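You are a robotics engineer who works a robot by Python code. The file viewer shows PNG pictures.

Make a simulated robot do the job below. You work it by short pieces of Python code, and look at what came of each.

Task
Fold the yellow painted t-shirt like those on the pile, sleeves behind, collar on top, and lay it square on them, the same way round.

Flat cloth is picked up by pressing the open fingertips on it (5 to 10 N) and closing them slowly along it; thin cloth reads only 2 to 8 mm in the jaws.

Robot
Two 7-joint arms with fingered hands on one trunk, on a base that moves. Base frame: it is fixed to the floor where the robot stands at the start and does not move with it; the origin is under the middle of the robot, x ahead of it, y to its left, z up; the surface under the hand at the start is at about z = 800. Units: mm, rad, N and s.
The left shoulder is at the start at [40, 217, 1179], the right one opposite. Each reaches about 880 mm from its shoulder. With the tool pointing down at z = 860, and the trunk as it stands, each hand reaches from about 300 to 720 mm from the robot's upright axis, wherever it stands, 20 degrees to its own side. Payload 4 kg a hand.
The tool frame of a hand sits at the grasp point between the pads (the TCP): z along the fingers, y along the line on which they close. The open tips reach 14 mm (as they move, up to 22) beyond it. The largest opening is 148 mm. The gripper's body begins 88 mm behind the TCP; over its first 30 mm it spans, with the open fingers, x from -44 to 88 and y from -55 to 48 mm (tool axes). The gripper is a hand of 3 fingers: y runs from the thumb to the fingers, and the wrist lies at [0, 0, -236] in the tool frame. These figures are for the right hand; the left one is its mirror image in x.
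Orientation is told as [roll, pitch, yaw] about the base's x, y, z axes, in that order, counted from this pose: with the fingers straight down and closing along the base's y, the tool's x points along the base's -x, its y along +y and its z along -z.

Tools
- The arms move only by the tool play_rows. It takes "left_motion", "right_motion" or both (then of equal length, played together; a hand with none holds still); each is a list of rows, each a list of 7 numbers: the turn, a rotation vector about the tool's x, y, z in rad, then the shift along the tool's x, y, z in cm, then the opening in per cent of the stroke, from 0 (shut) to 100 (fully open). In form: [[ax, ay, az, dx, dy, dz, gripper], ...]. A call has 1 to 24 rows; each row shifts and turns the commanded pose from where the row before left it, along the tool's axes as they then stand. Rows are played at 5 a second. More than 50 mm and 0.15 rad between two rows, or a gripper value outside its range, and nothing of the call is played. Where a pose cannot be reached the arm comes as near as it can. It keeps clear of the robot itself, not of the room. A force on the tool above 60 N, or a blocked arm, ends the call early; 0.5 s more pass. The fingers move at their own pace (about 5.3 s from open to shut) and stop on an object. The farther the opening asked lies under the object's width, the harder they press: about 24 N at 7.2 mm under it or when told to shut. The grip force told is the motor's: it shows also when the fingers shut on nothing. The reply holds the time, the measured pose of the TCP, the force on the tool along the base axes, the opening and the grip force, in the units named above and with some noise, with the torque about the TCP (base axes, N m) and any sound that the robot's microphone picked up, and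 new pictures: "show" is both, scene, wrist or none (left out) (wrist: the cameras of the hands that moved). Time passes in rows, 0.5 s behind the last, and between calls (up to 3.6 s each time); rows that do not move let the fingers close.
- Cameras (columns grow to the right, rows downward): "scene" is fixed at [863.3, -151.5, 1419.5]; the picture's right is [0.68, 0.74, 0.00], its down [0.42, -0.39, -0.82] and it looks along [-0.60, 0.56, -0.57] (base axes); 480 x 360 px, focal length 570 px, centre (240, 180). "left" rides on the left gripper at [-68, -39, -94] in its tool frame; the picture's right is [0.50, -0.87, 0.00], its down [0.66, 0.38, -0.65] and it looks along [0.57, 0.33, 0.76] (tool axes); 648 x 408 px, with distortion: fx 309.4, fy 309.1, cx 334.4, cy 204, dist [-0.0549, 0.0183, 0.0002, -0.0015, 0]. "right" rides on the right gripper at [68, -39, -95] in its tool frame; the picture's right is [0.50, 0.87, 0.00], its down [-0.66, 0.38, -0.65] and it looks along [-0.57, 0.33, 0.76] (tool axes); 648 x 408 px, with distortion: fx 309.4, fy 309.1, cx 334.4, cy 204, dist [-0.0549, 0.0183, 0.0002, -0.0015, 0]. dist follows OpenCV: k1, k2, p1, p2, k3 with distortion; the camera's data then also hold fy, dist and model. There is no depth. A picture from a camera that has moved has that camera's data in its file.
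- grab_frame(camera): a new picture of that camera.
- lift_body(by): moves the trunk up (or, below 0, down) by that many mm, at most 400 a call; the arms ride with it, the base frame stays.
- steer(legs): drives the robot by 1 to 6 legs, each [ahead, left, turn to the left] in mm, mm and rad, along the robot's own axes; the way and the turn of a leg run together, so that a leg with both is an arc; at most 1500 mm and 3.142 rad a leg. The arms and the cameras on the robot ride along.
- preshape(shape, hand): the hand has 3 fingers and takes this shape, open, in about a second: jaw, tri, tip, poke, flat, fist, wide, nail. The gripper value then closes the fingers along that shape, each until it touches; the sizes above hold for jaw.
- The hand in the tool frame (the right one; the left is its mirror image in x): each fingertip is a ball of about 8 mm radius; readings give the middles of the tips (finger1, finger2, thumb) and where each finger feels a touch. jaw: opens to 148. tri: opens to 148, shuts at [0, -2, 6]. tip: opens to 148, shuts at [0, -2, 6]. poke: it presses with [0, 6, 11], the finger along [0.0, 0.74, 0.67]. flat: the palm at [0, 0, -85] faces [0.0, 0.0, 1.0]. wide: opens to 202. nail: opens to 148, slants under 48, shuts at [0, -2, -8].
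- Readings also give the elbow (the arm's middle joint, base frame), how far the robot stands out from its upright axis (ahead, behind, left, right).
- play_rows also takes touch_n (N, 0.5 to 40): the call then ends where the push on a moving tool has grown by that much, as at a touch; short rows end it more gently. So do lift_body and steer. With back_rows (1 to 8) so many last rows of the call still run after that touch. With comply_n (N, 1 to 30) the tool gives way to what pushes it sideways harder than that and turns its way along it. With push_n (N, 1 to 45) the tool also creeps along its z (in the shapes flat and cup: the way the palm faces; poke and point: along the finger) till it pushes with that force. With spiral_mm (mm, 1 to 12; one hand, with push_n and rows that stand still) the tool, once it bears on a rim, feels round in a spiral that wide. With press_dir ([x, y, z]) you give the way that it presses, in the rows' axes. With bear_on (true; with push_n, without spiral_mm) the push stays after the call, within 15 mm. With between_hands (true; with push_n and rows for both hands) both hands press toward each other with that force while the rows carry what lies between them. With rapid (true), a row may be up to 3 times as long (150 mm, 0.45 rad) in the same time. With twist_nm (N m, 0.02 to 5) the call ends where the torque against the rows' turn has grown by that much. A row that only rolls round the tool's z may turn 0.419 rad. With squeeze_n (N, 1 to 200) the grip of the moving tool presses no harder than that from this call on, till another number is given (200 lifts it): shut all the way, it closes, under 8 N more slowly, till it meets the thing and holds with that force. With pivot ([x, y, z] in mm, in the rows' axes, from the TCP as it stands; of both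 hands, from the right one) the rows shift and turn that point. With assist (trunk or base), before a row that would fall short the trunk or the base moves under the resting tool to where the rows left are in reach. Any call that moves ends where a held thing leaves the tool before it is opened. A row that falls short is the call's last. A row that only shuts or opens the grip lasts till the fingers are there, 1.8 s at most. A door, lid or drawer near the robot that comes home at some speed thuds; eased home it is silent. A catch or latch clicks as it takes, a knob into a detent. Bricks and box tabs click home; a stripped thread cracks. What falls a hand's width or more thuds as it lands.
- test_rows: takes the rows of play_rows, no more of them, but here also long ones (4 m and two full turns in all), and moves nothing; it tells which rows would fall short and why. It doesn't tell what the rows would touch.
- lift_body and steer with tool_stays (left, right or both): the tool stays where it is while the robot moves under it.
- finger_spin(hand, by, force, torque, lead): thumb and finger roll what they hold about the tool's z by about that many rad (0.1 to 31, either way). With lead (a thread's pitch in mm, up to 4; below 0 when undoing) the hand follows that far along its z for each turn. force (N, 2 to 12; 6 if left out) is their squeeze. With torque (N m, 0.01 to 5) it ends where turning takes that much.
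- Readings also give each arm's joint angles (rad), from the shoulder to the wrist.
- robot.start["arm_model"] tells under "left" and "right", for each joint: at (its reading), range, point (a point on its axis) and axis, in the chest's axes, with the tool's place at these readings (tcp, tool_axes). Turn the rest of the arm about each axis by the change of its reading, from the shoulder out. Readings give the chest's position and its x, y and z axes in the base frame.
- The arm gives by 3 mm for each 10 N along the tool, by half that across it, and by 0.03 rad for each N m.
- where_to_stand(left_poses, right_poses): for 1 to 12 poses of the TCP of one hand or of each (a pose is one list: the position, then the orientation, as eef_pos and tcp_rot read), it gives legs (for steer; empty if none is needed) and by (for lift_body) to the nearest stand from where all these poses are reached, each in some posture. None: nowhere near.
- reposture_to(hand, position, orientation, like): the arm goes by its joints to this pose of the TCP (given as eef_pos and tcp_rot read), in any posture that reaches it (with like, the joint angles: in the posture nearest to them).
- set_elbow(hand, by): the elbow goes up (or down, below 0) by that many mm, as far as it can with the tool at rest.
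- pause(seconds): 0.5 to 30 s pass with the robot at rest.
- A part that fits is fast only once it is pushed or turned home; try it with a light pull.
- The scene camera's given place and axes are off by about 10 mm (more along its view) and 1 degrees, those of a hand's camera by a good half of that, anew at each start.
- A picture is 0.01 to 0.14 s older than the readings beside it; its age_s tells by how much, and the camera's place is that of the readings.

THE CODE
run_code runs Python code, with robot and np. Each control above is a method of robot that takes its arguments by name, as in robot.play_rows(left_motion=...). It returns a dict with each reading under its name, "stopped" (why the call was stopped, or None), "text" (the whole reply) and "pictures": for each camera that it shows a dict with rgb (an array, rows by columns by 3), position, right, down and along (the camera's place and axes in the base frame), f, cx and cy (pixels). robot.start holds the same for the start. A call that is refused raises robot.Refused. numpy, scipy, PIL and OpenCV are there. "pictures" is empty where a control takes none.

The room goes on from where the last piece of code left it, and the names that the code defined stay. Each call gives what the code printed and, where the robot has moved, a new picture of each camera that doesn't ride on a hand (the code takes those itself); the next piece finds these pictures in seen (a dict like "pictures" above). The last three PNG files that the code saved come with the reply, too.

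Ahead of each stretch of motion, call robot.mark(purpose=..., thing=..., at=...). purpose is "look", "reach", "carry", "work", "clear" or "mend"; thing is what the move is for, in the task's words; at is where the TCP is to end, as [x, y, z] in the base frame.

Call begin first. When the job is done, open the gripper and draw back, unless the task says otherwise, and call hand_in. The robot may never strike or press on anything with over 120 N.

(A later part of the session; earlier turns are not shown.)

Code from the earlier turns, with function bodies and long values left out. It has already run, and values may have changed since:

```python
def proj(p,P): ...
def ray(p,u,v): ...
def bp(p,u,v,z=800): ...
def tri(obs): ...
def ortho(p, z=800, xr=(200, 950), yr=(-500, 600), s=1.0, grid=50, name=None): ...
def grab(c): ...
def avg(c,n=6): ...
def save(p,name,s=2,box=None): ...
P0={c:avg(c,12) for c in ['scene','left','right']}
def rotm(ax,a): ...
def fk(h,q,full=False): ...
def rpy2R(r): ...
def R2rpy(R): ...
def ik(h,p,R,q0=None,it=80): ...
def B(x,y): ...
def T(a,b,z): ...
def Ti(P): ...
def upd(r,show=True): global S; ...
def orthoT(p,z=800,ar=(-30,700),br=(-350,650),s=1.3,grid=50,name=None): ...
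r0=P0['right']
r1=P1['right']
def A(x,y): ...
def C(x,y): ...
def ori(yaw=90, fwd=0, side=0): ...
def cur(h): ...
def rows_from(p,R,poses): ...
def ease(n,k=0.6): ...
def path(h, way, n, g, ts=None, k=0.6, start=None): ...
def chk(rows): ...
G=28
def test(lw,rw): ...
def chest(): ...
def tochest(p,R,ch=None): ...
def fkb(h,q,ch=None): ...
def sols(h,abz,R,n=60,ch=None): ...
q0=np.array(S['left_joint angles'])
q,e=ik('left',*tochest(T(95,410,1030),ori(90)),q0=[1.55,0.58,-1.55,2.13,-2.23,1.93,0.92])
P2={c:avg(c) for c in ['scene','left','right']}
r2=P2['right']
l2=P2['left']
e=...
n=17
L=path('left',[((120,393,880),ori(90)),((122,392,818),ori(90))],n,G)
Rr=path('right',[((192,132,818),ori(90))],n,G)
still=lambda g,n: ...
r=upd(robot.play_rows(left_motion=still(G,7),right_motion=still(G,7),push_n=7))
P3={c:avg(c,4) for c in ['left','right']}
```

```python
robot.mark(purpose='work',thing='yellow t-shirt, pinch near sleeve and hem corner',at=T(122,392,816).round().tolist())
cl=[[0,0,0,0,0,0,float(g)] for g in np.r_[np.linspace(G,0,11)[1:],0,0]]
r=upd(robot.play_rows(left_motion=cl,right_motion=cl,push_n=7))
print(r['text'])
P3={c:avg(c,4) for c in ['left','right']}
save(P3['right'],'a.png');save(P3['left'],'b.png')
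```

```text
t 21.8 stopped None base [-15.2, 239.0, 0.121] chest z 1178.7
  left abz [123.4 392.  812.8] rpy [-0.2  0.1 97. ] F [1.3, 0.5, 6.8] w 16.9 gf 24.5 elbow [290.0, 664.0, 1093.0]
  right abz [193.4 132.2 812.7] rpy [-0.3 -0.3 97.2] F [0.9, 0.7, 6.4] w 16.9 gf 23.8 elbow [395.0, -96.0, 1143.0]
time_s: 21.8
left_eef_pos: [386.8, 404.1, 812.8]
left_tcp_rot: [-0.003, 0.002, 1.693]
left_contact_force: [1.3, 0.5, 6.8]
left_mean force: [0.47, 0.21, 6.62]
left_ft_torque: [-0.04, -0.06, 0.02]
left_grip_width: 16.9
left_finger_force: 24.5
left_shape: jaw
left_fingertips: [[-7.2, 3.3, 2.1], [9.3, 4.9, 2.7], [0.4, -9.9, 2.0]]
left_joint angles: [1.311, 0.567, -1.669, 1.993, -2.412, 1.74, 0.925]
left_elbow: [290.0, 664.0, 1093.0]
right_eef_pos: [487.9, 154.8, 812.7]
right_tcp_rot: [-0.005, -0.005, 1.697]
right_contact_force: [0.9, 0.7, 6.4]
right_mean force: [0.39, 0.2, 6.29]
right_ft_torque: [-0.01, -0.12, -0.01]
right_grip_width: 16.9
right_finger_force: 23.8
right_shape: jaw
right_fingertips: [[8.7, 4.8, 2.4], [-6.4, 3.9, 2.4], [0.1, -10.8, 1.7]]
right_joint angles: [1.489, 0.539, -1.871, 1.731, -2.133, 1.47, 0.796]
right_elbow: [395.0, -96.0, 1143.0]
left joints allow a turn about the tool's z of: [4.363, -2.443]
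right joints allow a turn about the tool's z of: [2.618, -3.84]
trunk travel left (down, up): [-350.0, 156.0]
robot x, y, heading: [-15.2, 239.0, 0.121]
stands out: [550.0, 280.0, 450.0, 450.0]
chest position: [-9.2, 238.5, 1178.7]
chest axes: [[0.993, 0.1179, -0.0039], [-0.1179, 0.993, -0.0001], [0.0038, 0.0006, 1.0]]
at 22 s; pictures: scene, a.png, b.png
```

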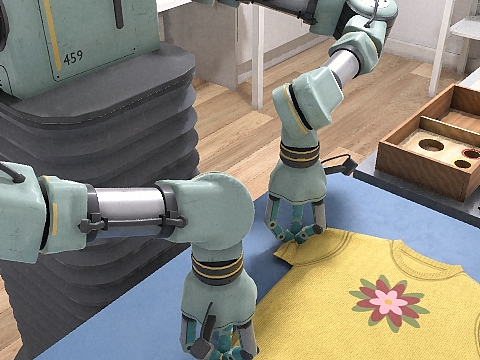

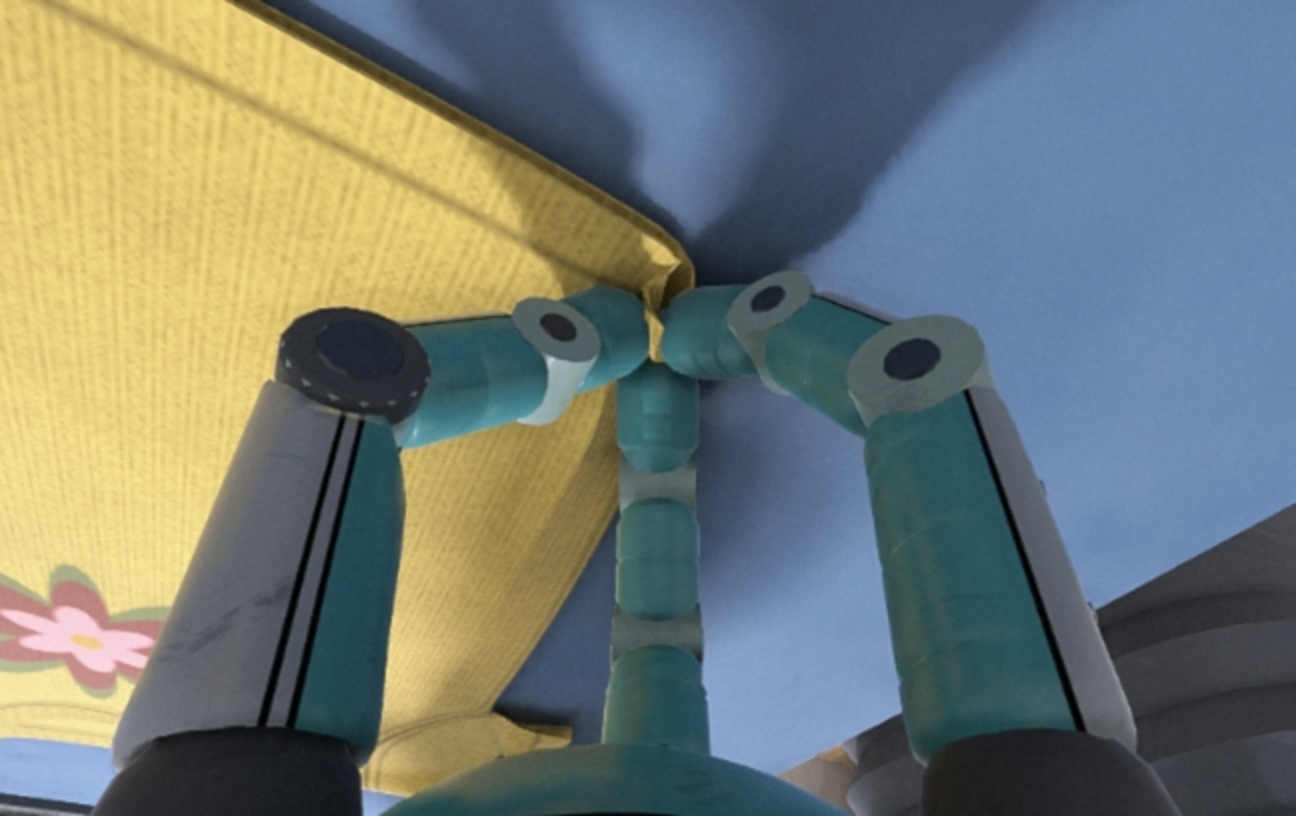

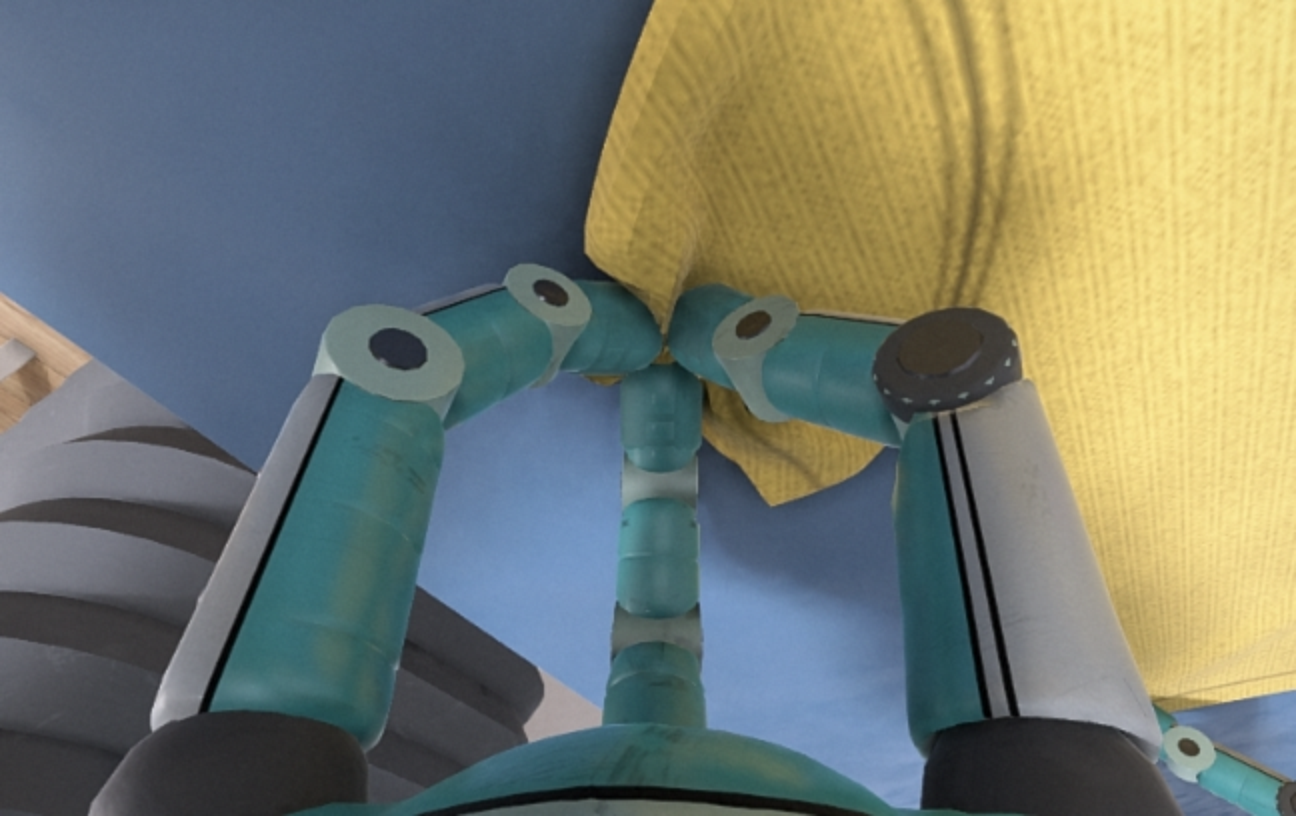

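```python
robot.mark(purpose='work',thing='yellow t-shirt, lift to turn it face down',at=T(45,392,1235).round().tolist())
n=12
L=path('left',[((118,392,850),ori(90)),((92,392,960),ori(90))],n,0)
Rr=path('right',[((184,133,835),ori(90)),((135,133,905),ori(90))],n,0)
r=upd(robot.play_rows(left_motion=L,right_motion=Rr))
def look(cs=('left','right'),n=4):
    global V
    V={c:avg(c,n) for c in ['scene','left','right']}
    for c in cs: save(V[c],c+'.png',2 if c!='scene' else 2.6)
look(('scene','left','right'))
```

```text
t 24.6 stopped None base [-15.2, 239.0, 0.121] chest z 1178.7
  left abz [ 91.4 392.1 957.7] rpy [ 0.1  0.  96.9] F [0.3, -0.2, -0.9] w 16.7 gf 23.8 elbow [296.0, 674.0, 1183.0]
  right abz [134.1 133.3 901.6] rpy [ 0.5  0.4 96.8] F [0.1, 0.3, 0.5] w 16.8 gf 23.7 elbow [386.0, -120.0, 1199.0]
at 25 s; pictures: scene, scene.png, left.png, right.png
```

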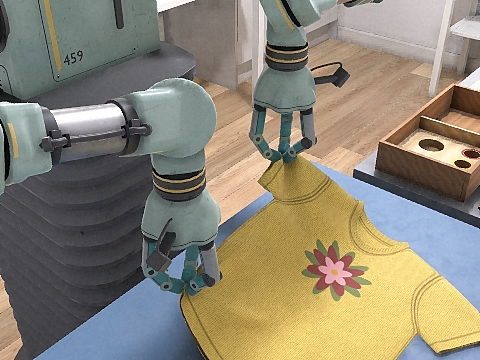

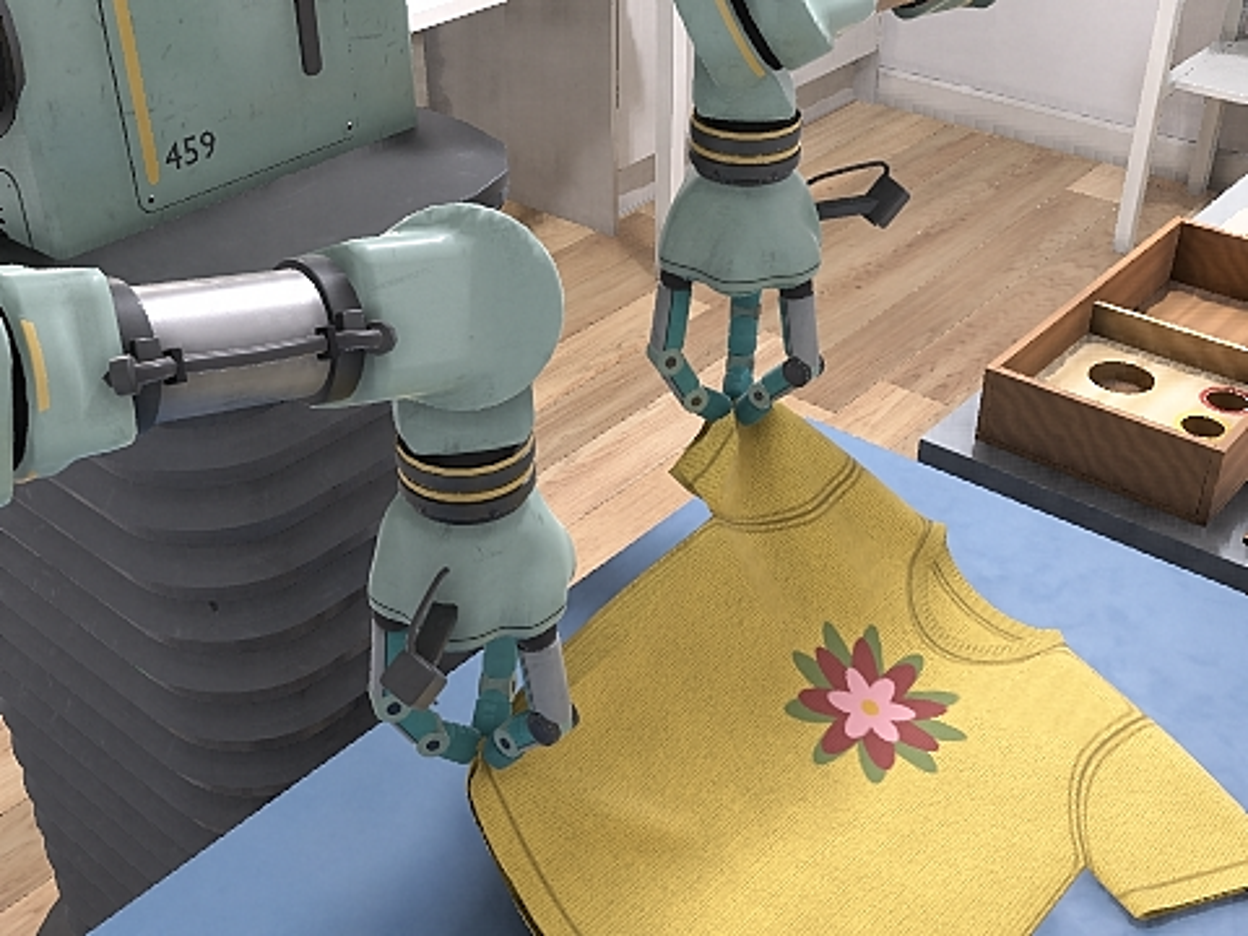

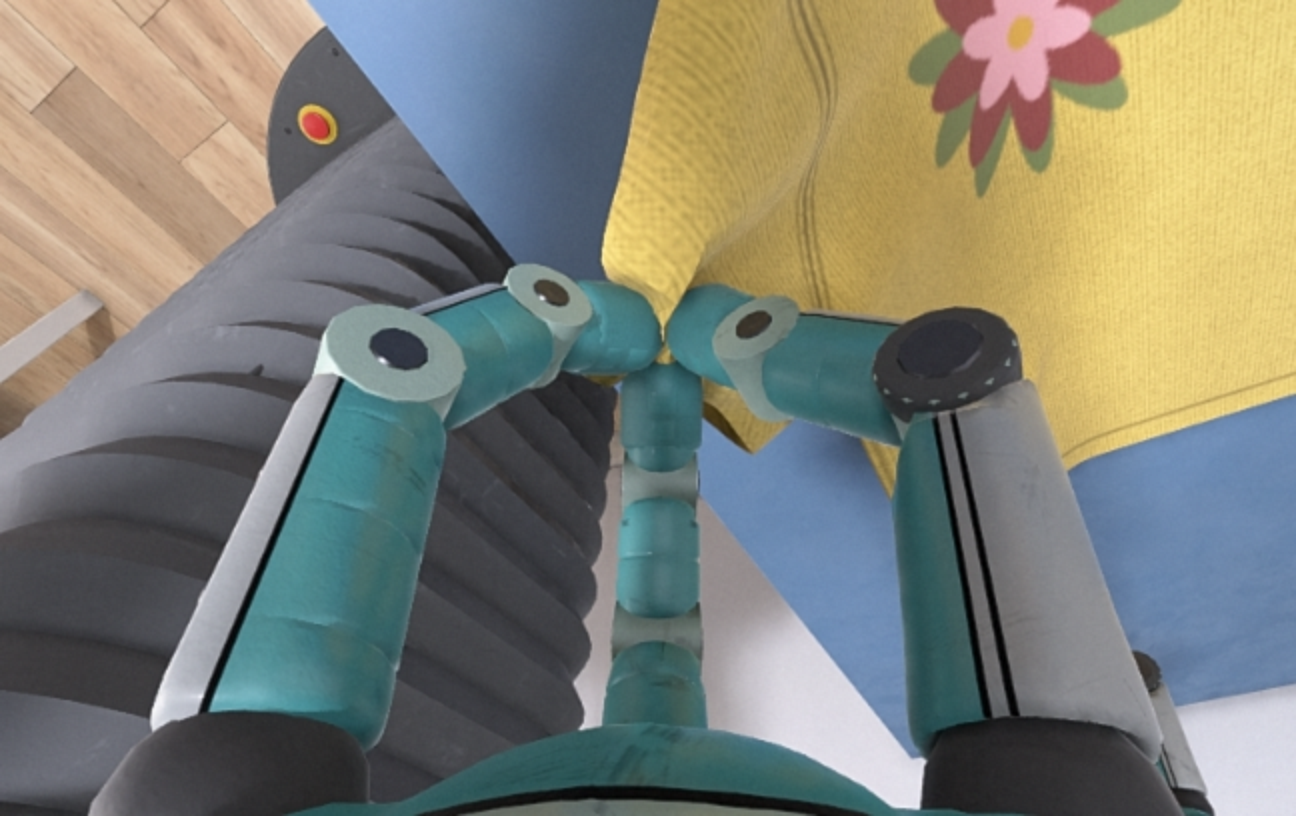

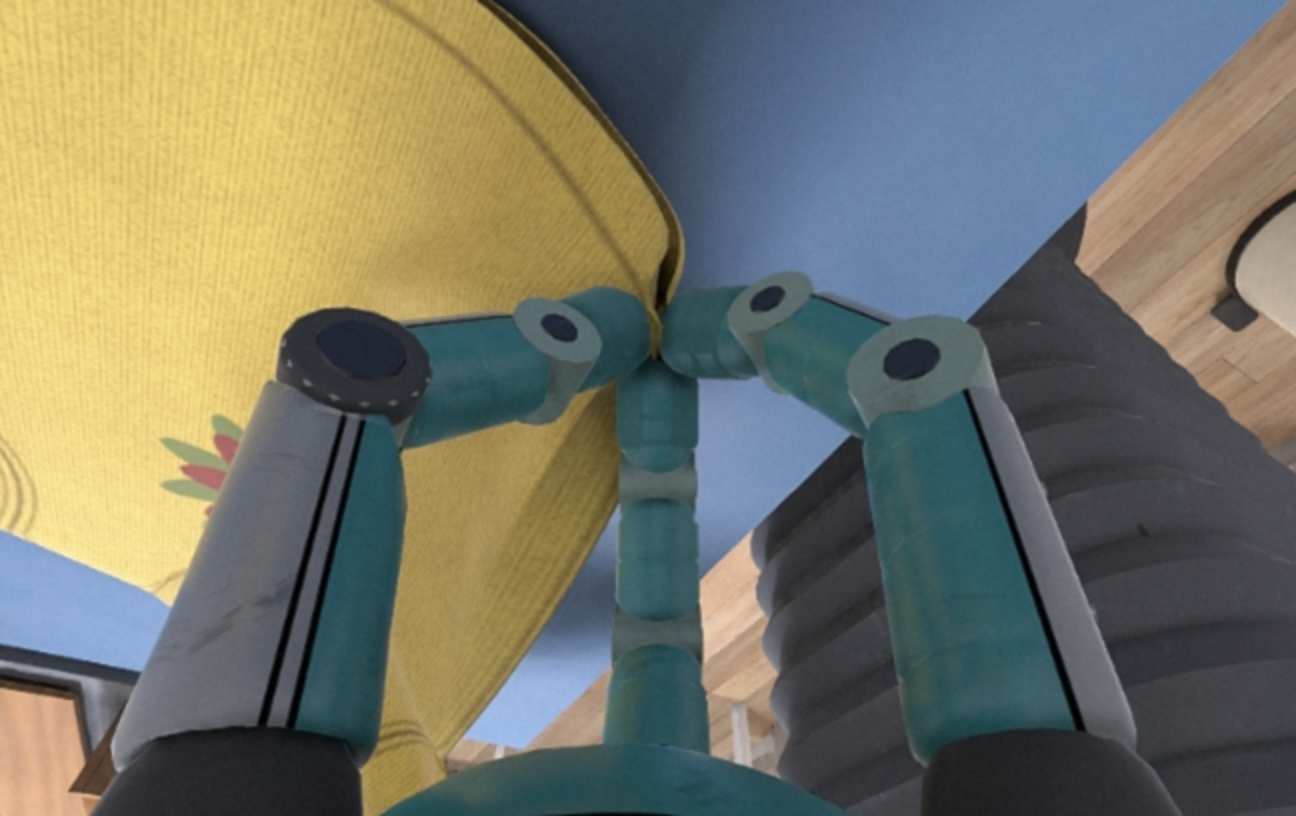

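```python
n=16
L=path('left',[((65,392,1080),ori(90)),((45,392,1255),ori(90))],n,0)
Rr=path('right',[((85,133,1014),ori(90)),((45,133,1187),ori(90))],n,0)
print(robot.test_rows(left_motion=L,right_motion=Rr)['text'][:200])
r=upd(robot.play_rows(left_motion=L,right_motion=Rr))
look(('scene','left','right'))
```

```text
every row is in reach
left fingertips at the last pose, as now bent (base frame): [[304.0, 400.0, 1252.0], [305.0, 384.0, 1251.0], [319.0, 395.0, 1252.0]]
right fingertips at the last pose, as now ben
t 29.1 stopped None base [-15.2, 239.0, 0.121] chest z 1177.8
  left abz [  45.   390.7 1254.4] rpy [ 0.1  0.  96.9] F [-0.2, -0.2, -0.8] w 16.7 gf 23.5 elbow [238.0, 643.0, 1386.0]
  right abz [  43.6  132.2 1186.3] rpy [ 0.   0.  97.3] F [-0.4, 1.0, -0.1] w 16.8 gf 23.7 elbow [316.0, -138.0, 1371.0]
at 29 s; pictures: scene, scene.png, left.png, right.png
```

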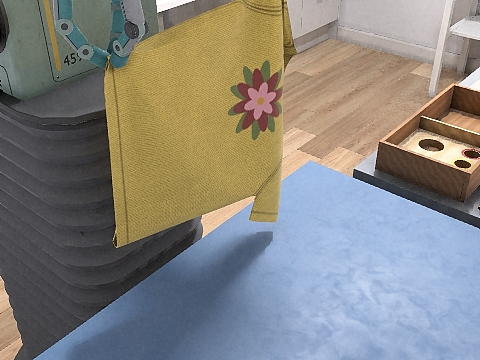

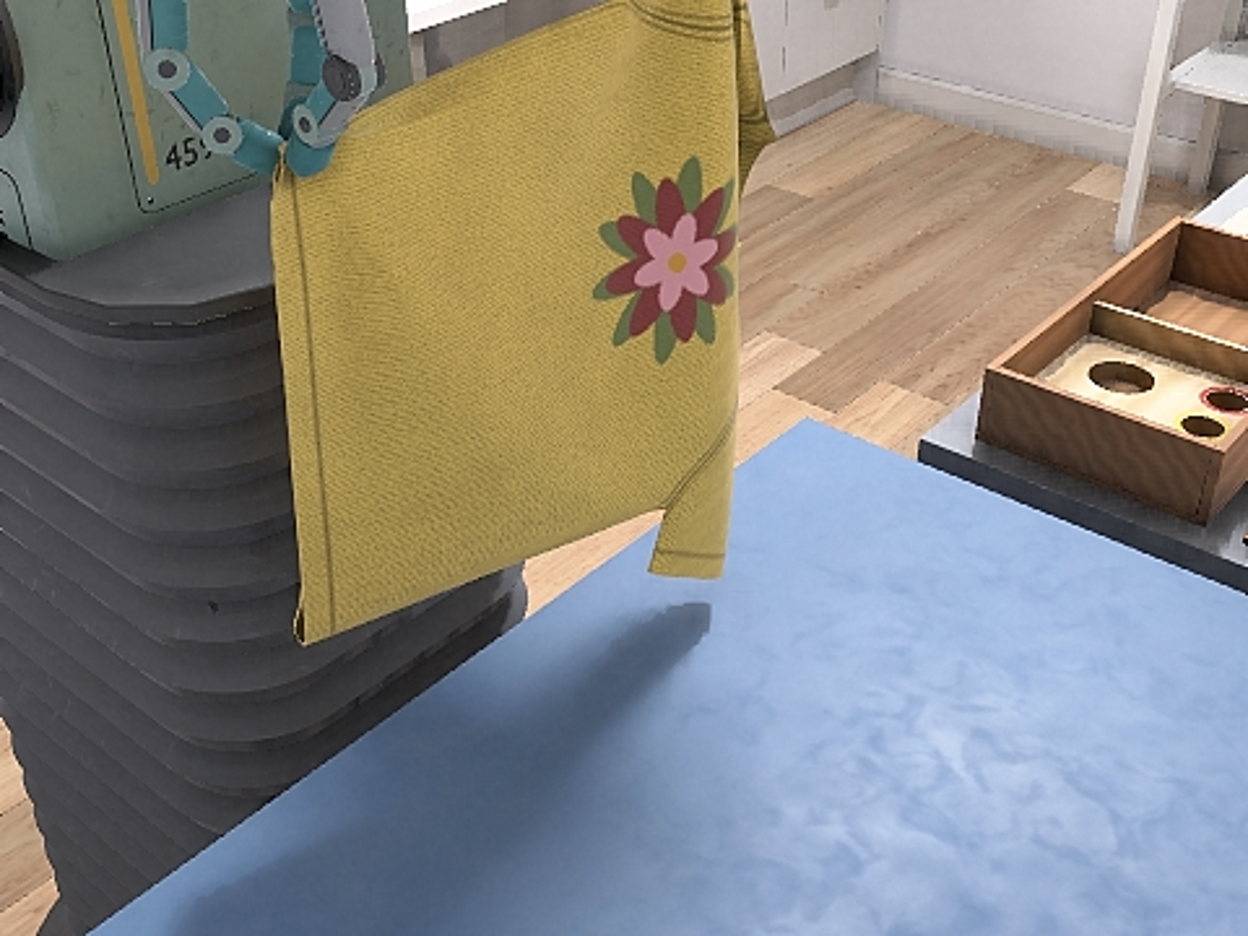

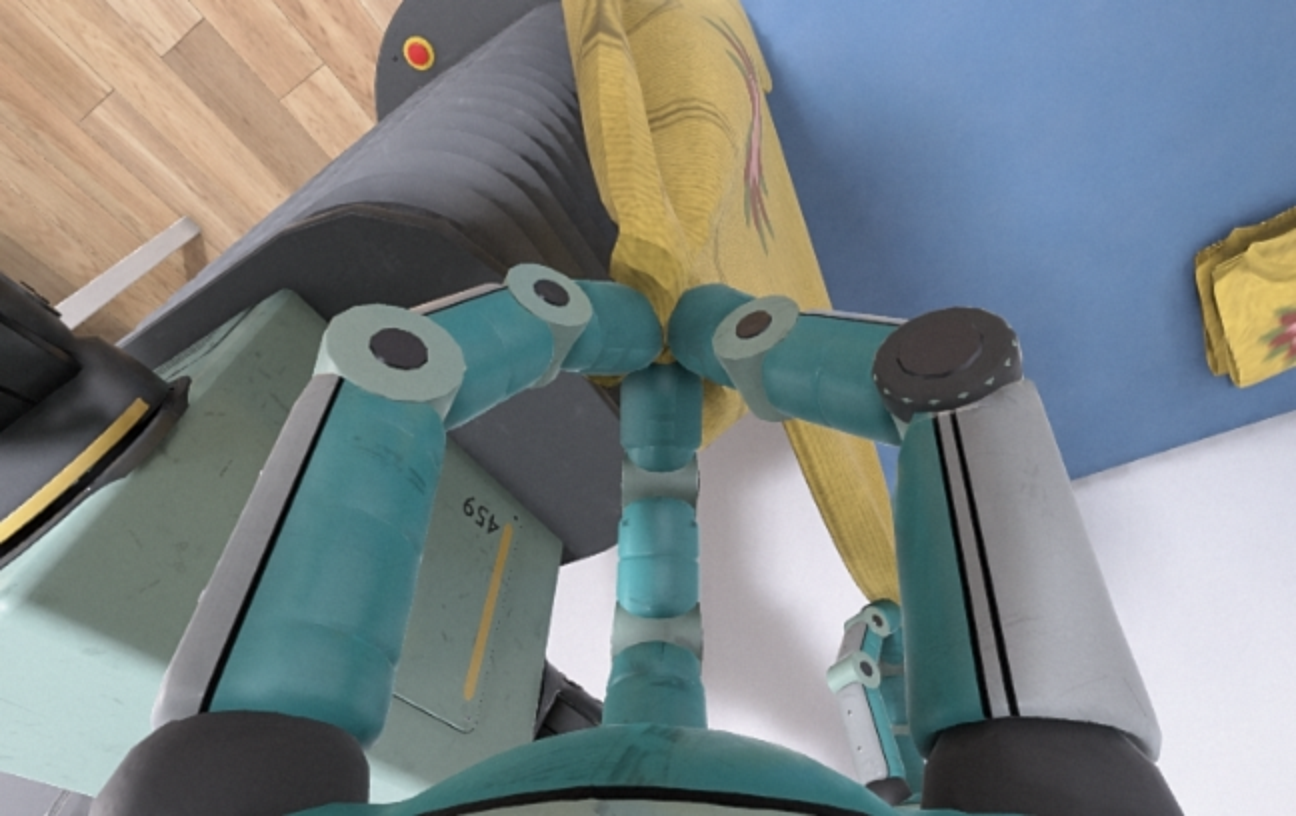

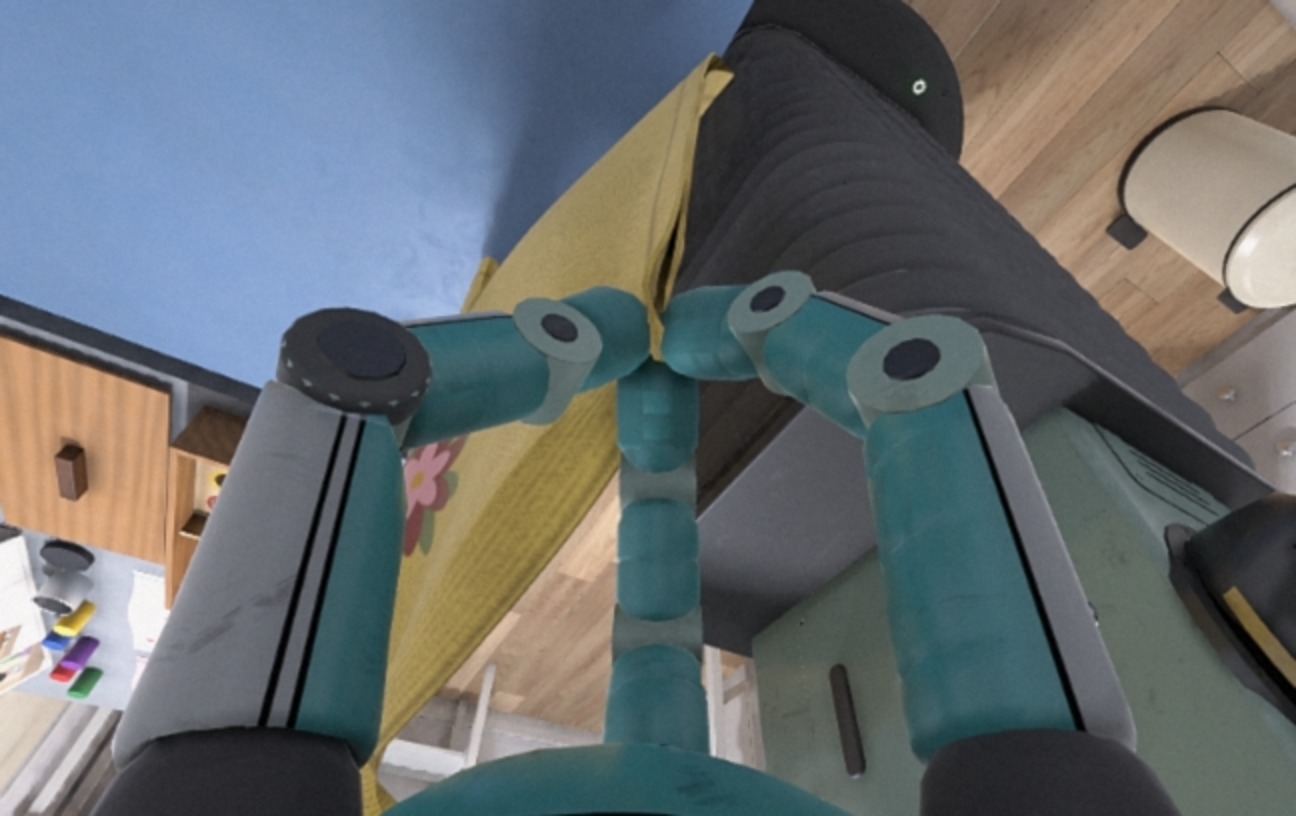

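```python
Vh=V
sc=V['scene'];l=V['left'];rr=V['right']
def D(x,y): return (x/2.6,y/2.6)
for k,obs in {'hem_low':[(sc,*D(303,645)),(rr,*C(716,55))],'cufflow':[(sc,*D(648,573)),(rr,*C(487,258))],'flower':[(sc,*D(677,263)),(rr,*C(423,477))],'gripR':[(sc,*D(283,152)),(rr,*C(657,345))]}.items():
    X,e=tri(obs); print(k,Ti(X).round(1),e)
Vh['left']=avg('left',12)
save(Vh['left'],'a.png',9,(570,85,648,215))
orthoT(Vh['left'],z=800,ar=(350,700),br=(-330,50),s=2.5,name='b.png')
orthoT(P0['right'],z=800,ar=(350,700),br=(-330,50),s=2.5,name='c.png')
```

```text
hem_low [ 25.2 114.6 902.9] [array([-1.3,  0.3]), array([-1.4,  0.8])]
cufflow [ 91.2 319.5 859.7] [array([-0., -0.]), array([ 0., -0.])]
flower [  73.4  361.8 1042.1] [array([-0.8,  1.2]), array([-1. ,  1.5])]
gripR [  48.1  130.  1176.3] [array([-0.5,  0.3]), array([-1.1,  0.9])]
at 30 s; pictures: a.png, b.png, c.png
```

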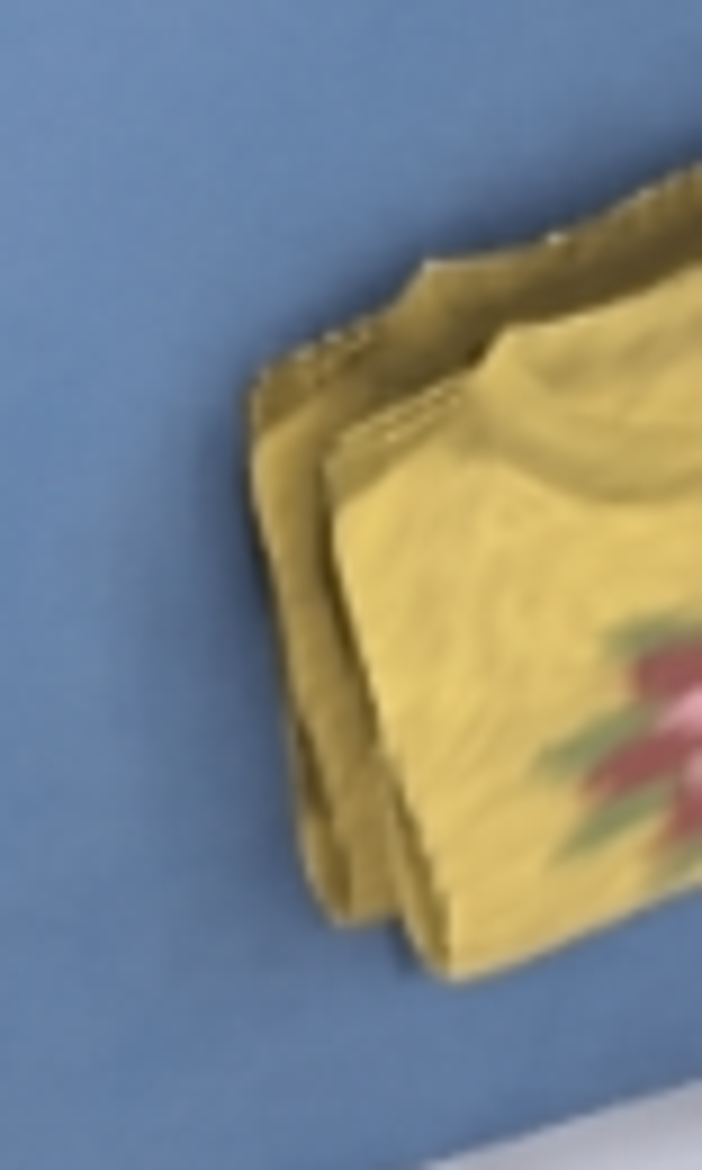

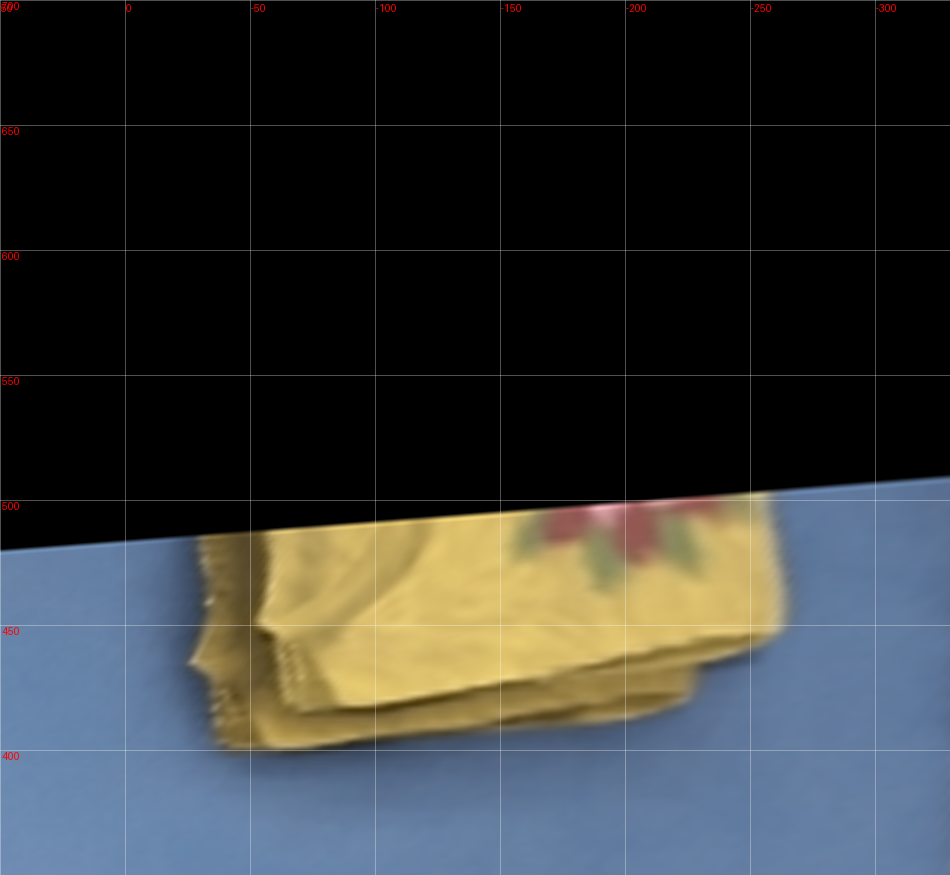

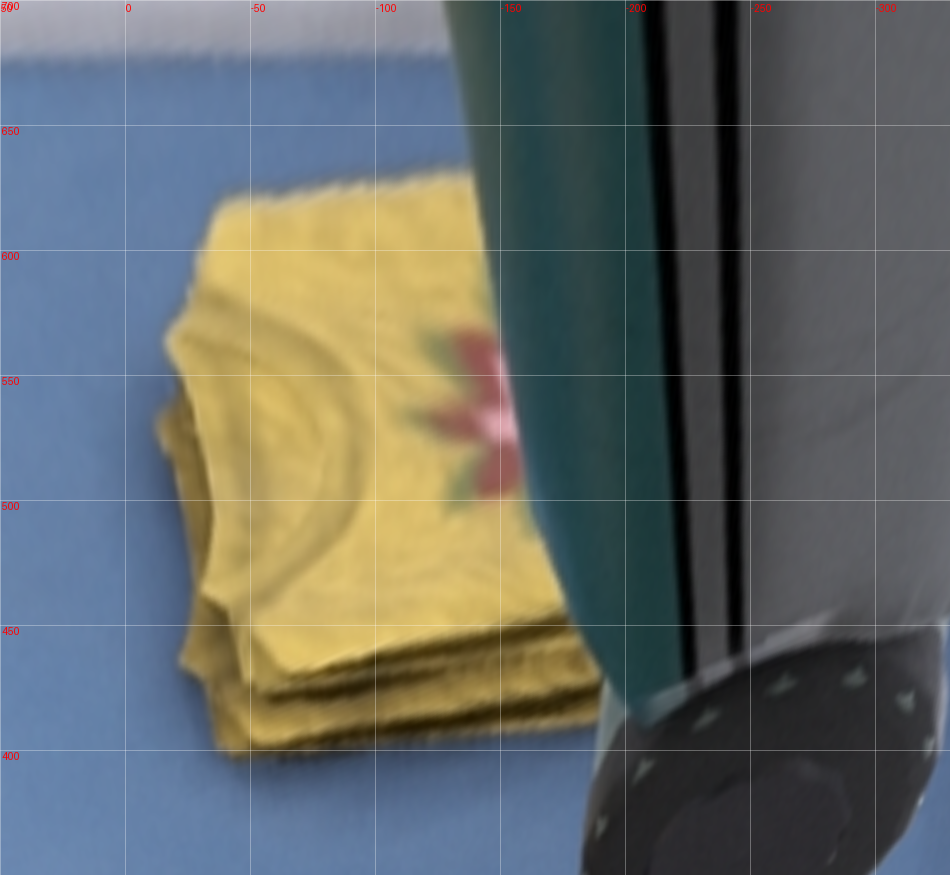

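```python
robot.mark(purpose='work',thing='yellow t-shirt, lay it face down',at=T(420,392,958).round().tolist())
n=24
ts=[0,0.09,0.5,1]
L=path('left',[((82,392,1236),ori(90,1)),((232,392,1110),ori(90,7)),((420,392,958),ori(90,16))],n,0,ts=ts)
Rr=path('right',[((82,133,1167),ori(90,1)),((226,133,1042),ori(90,7)),((398,133,893),ori(90,16))],n,0,ts=ts)
t=robot.test_rows(left_motion=L,right_motion=Rr)['text'];print(t[:200],chk(L))
if t.startswith('every'):
    r=upd(robot.play_rows(left_motion=L,right_motion=Rr))
    look(('scene','left','right'))
```

```text
every row is in reach
left fingertips at the last pose, as now bent (base frame): [[678.0, 450.0, 956.0], [679.0, 434.0, 955.0], [692.0, 445.0, 960.0]]
right fingertips at the last pose, as now bent ( (24, np.float64(0.017), np.float64(26.1))
t 35.5 stopped None base [-15.2, 239.0, 0.121] chest z 1178.1
  left abz [421.4 395.1 958.3] rpy [-16.1  -0.2  97.1] F [-0.6, 0.2, 0.5] w 16.2 gf 24.0 elbow [355.0, 548.0, 1188.0]
  right abz [399.9 132.7 894.2] rpy [-16.2  -0.2  96.8] F [-1.4, 0.2, 0.4] w 16.8 gf 24.1 elbow [416.0, -13.0, 1171.0]
at 36 s; pictures: scene, scene.png, left.png, right.png
```

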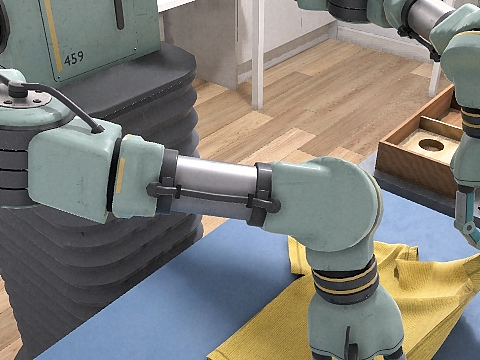

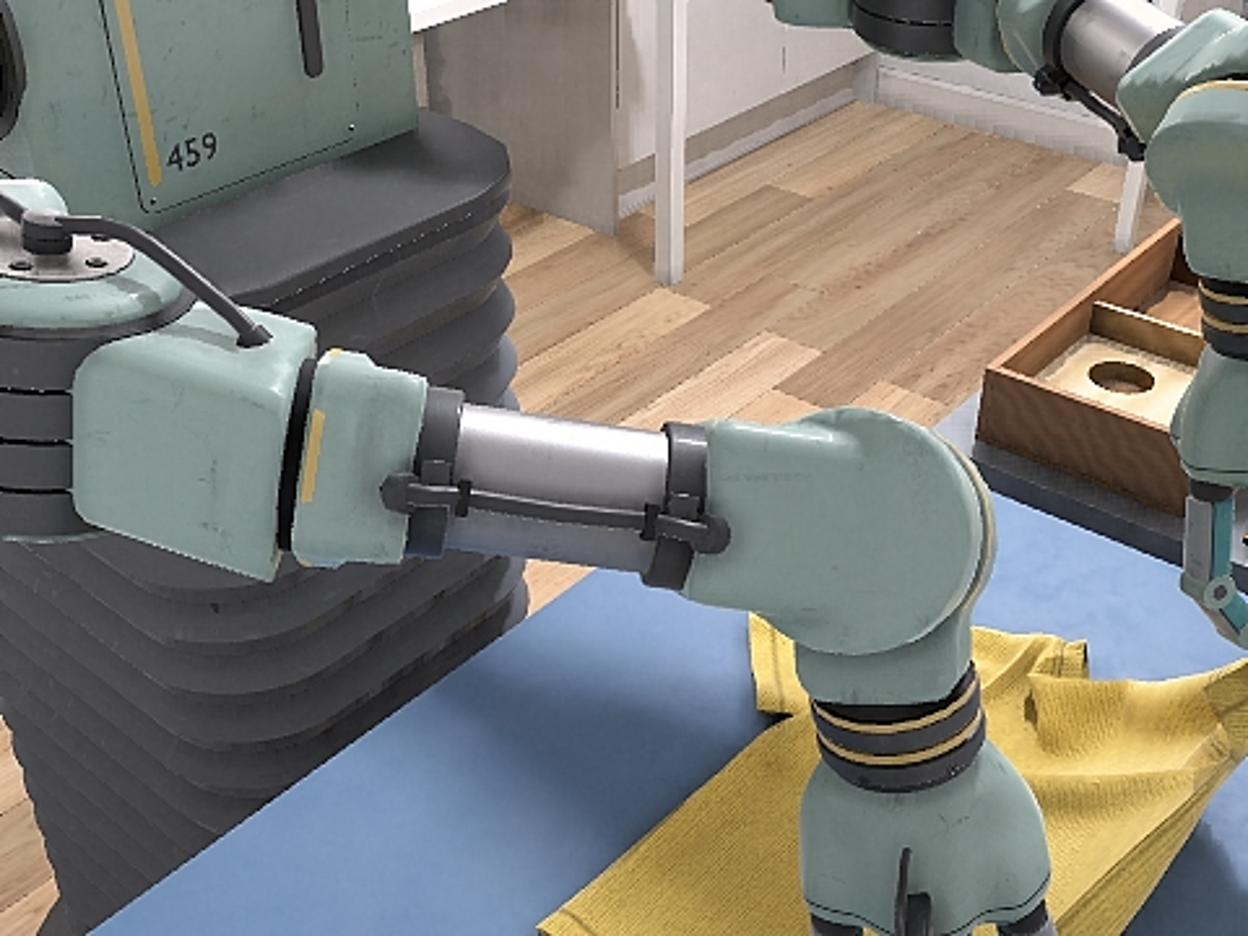

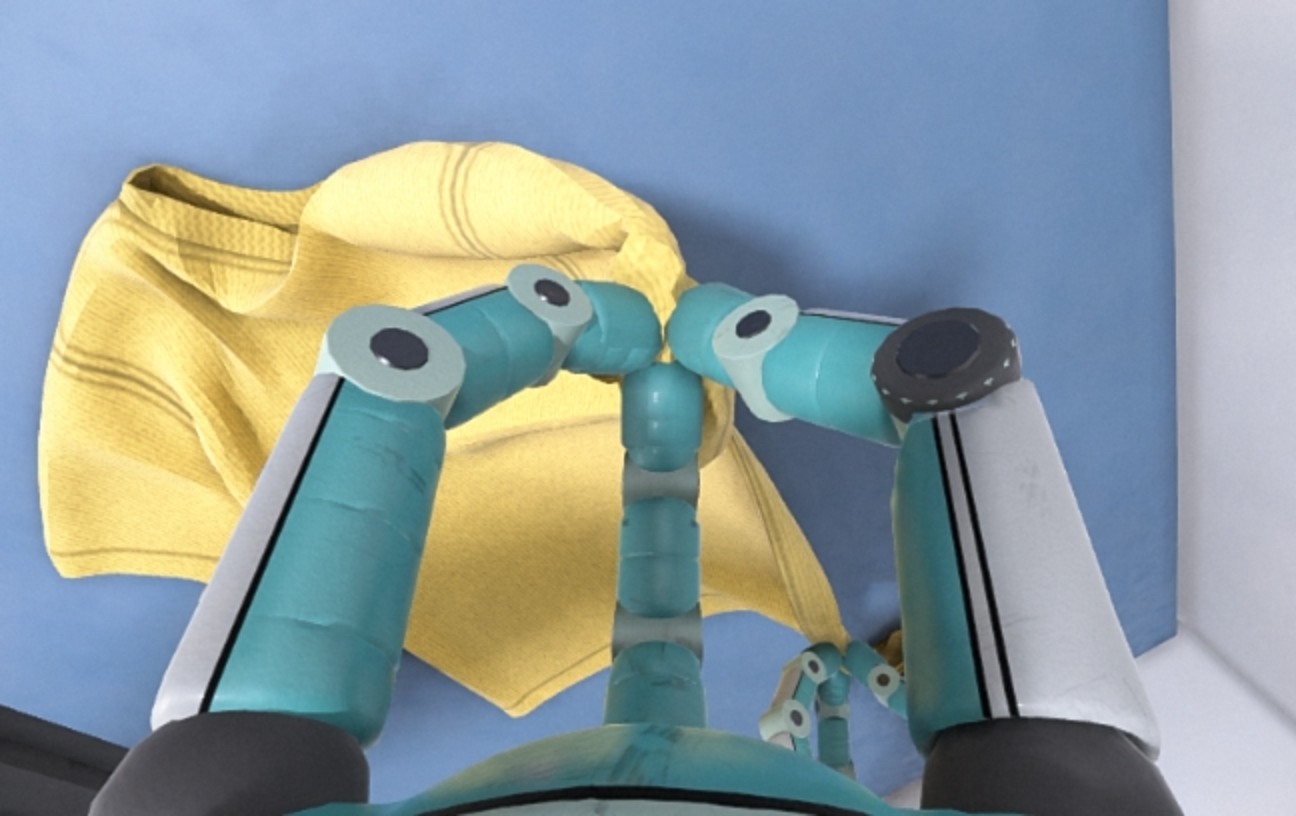

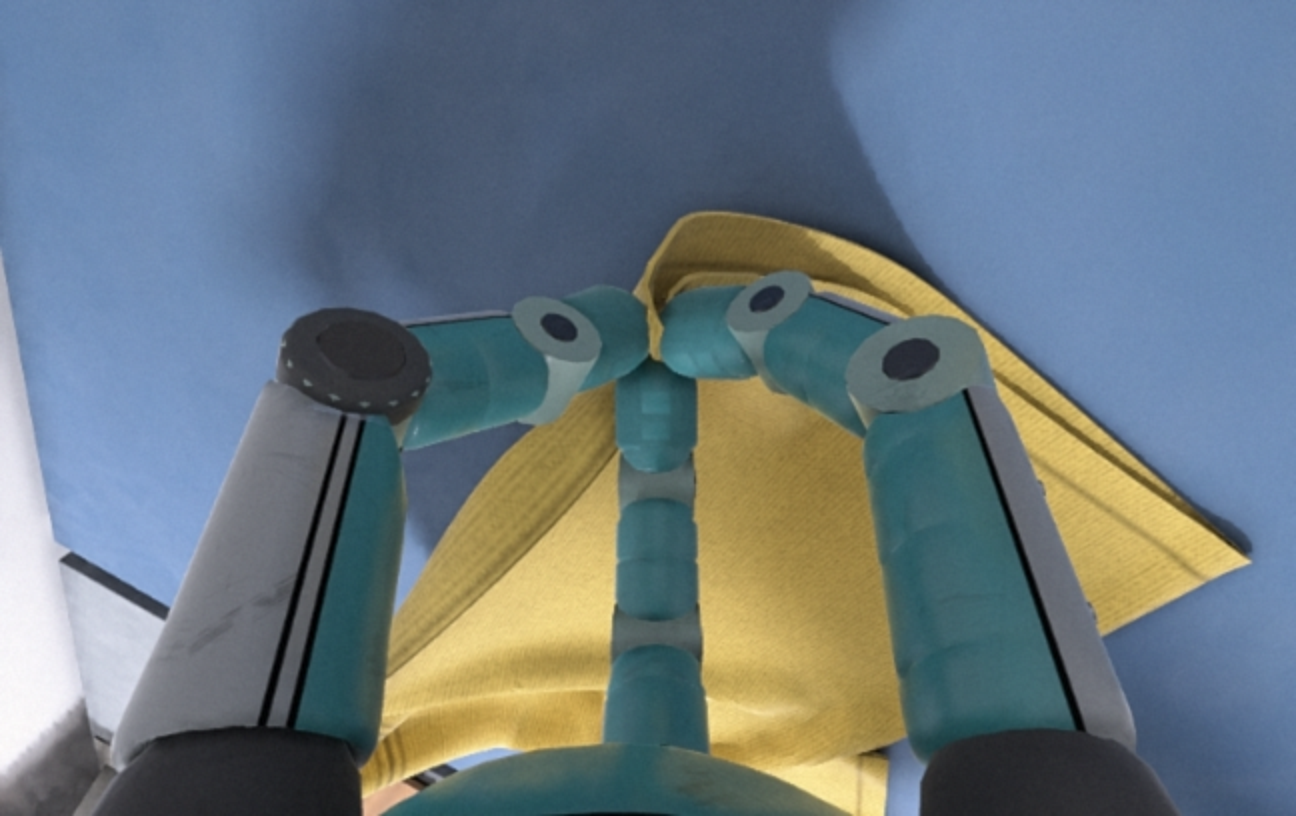

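```python
orthoT(V['left'],z=803,ar=(50,550),br=(50,600),s=2,name='a.png')
orthoT(V['right'],z=803,ar=(50,550),br=(50,600),s=2,name='b.png')
save(V['scene'],'c.png',6,(270,215,480,360))
```

```text
at 36 s; pictures: a.png, b.png, c.png
```

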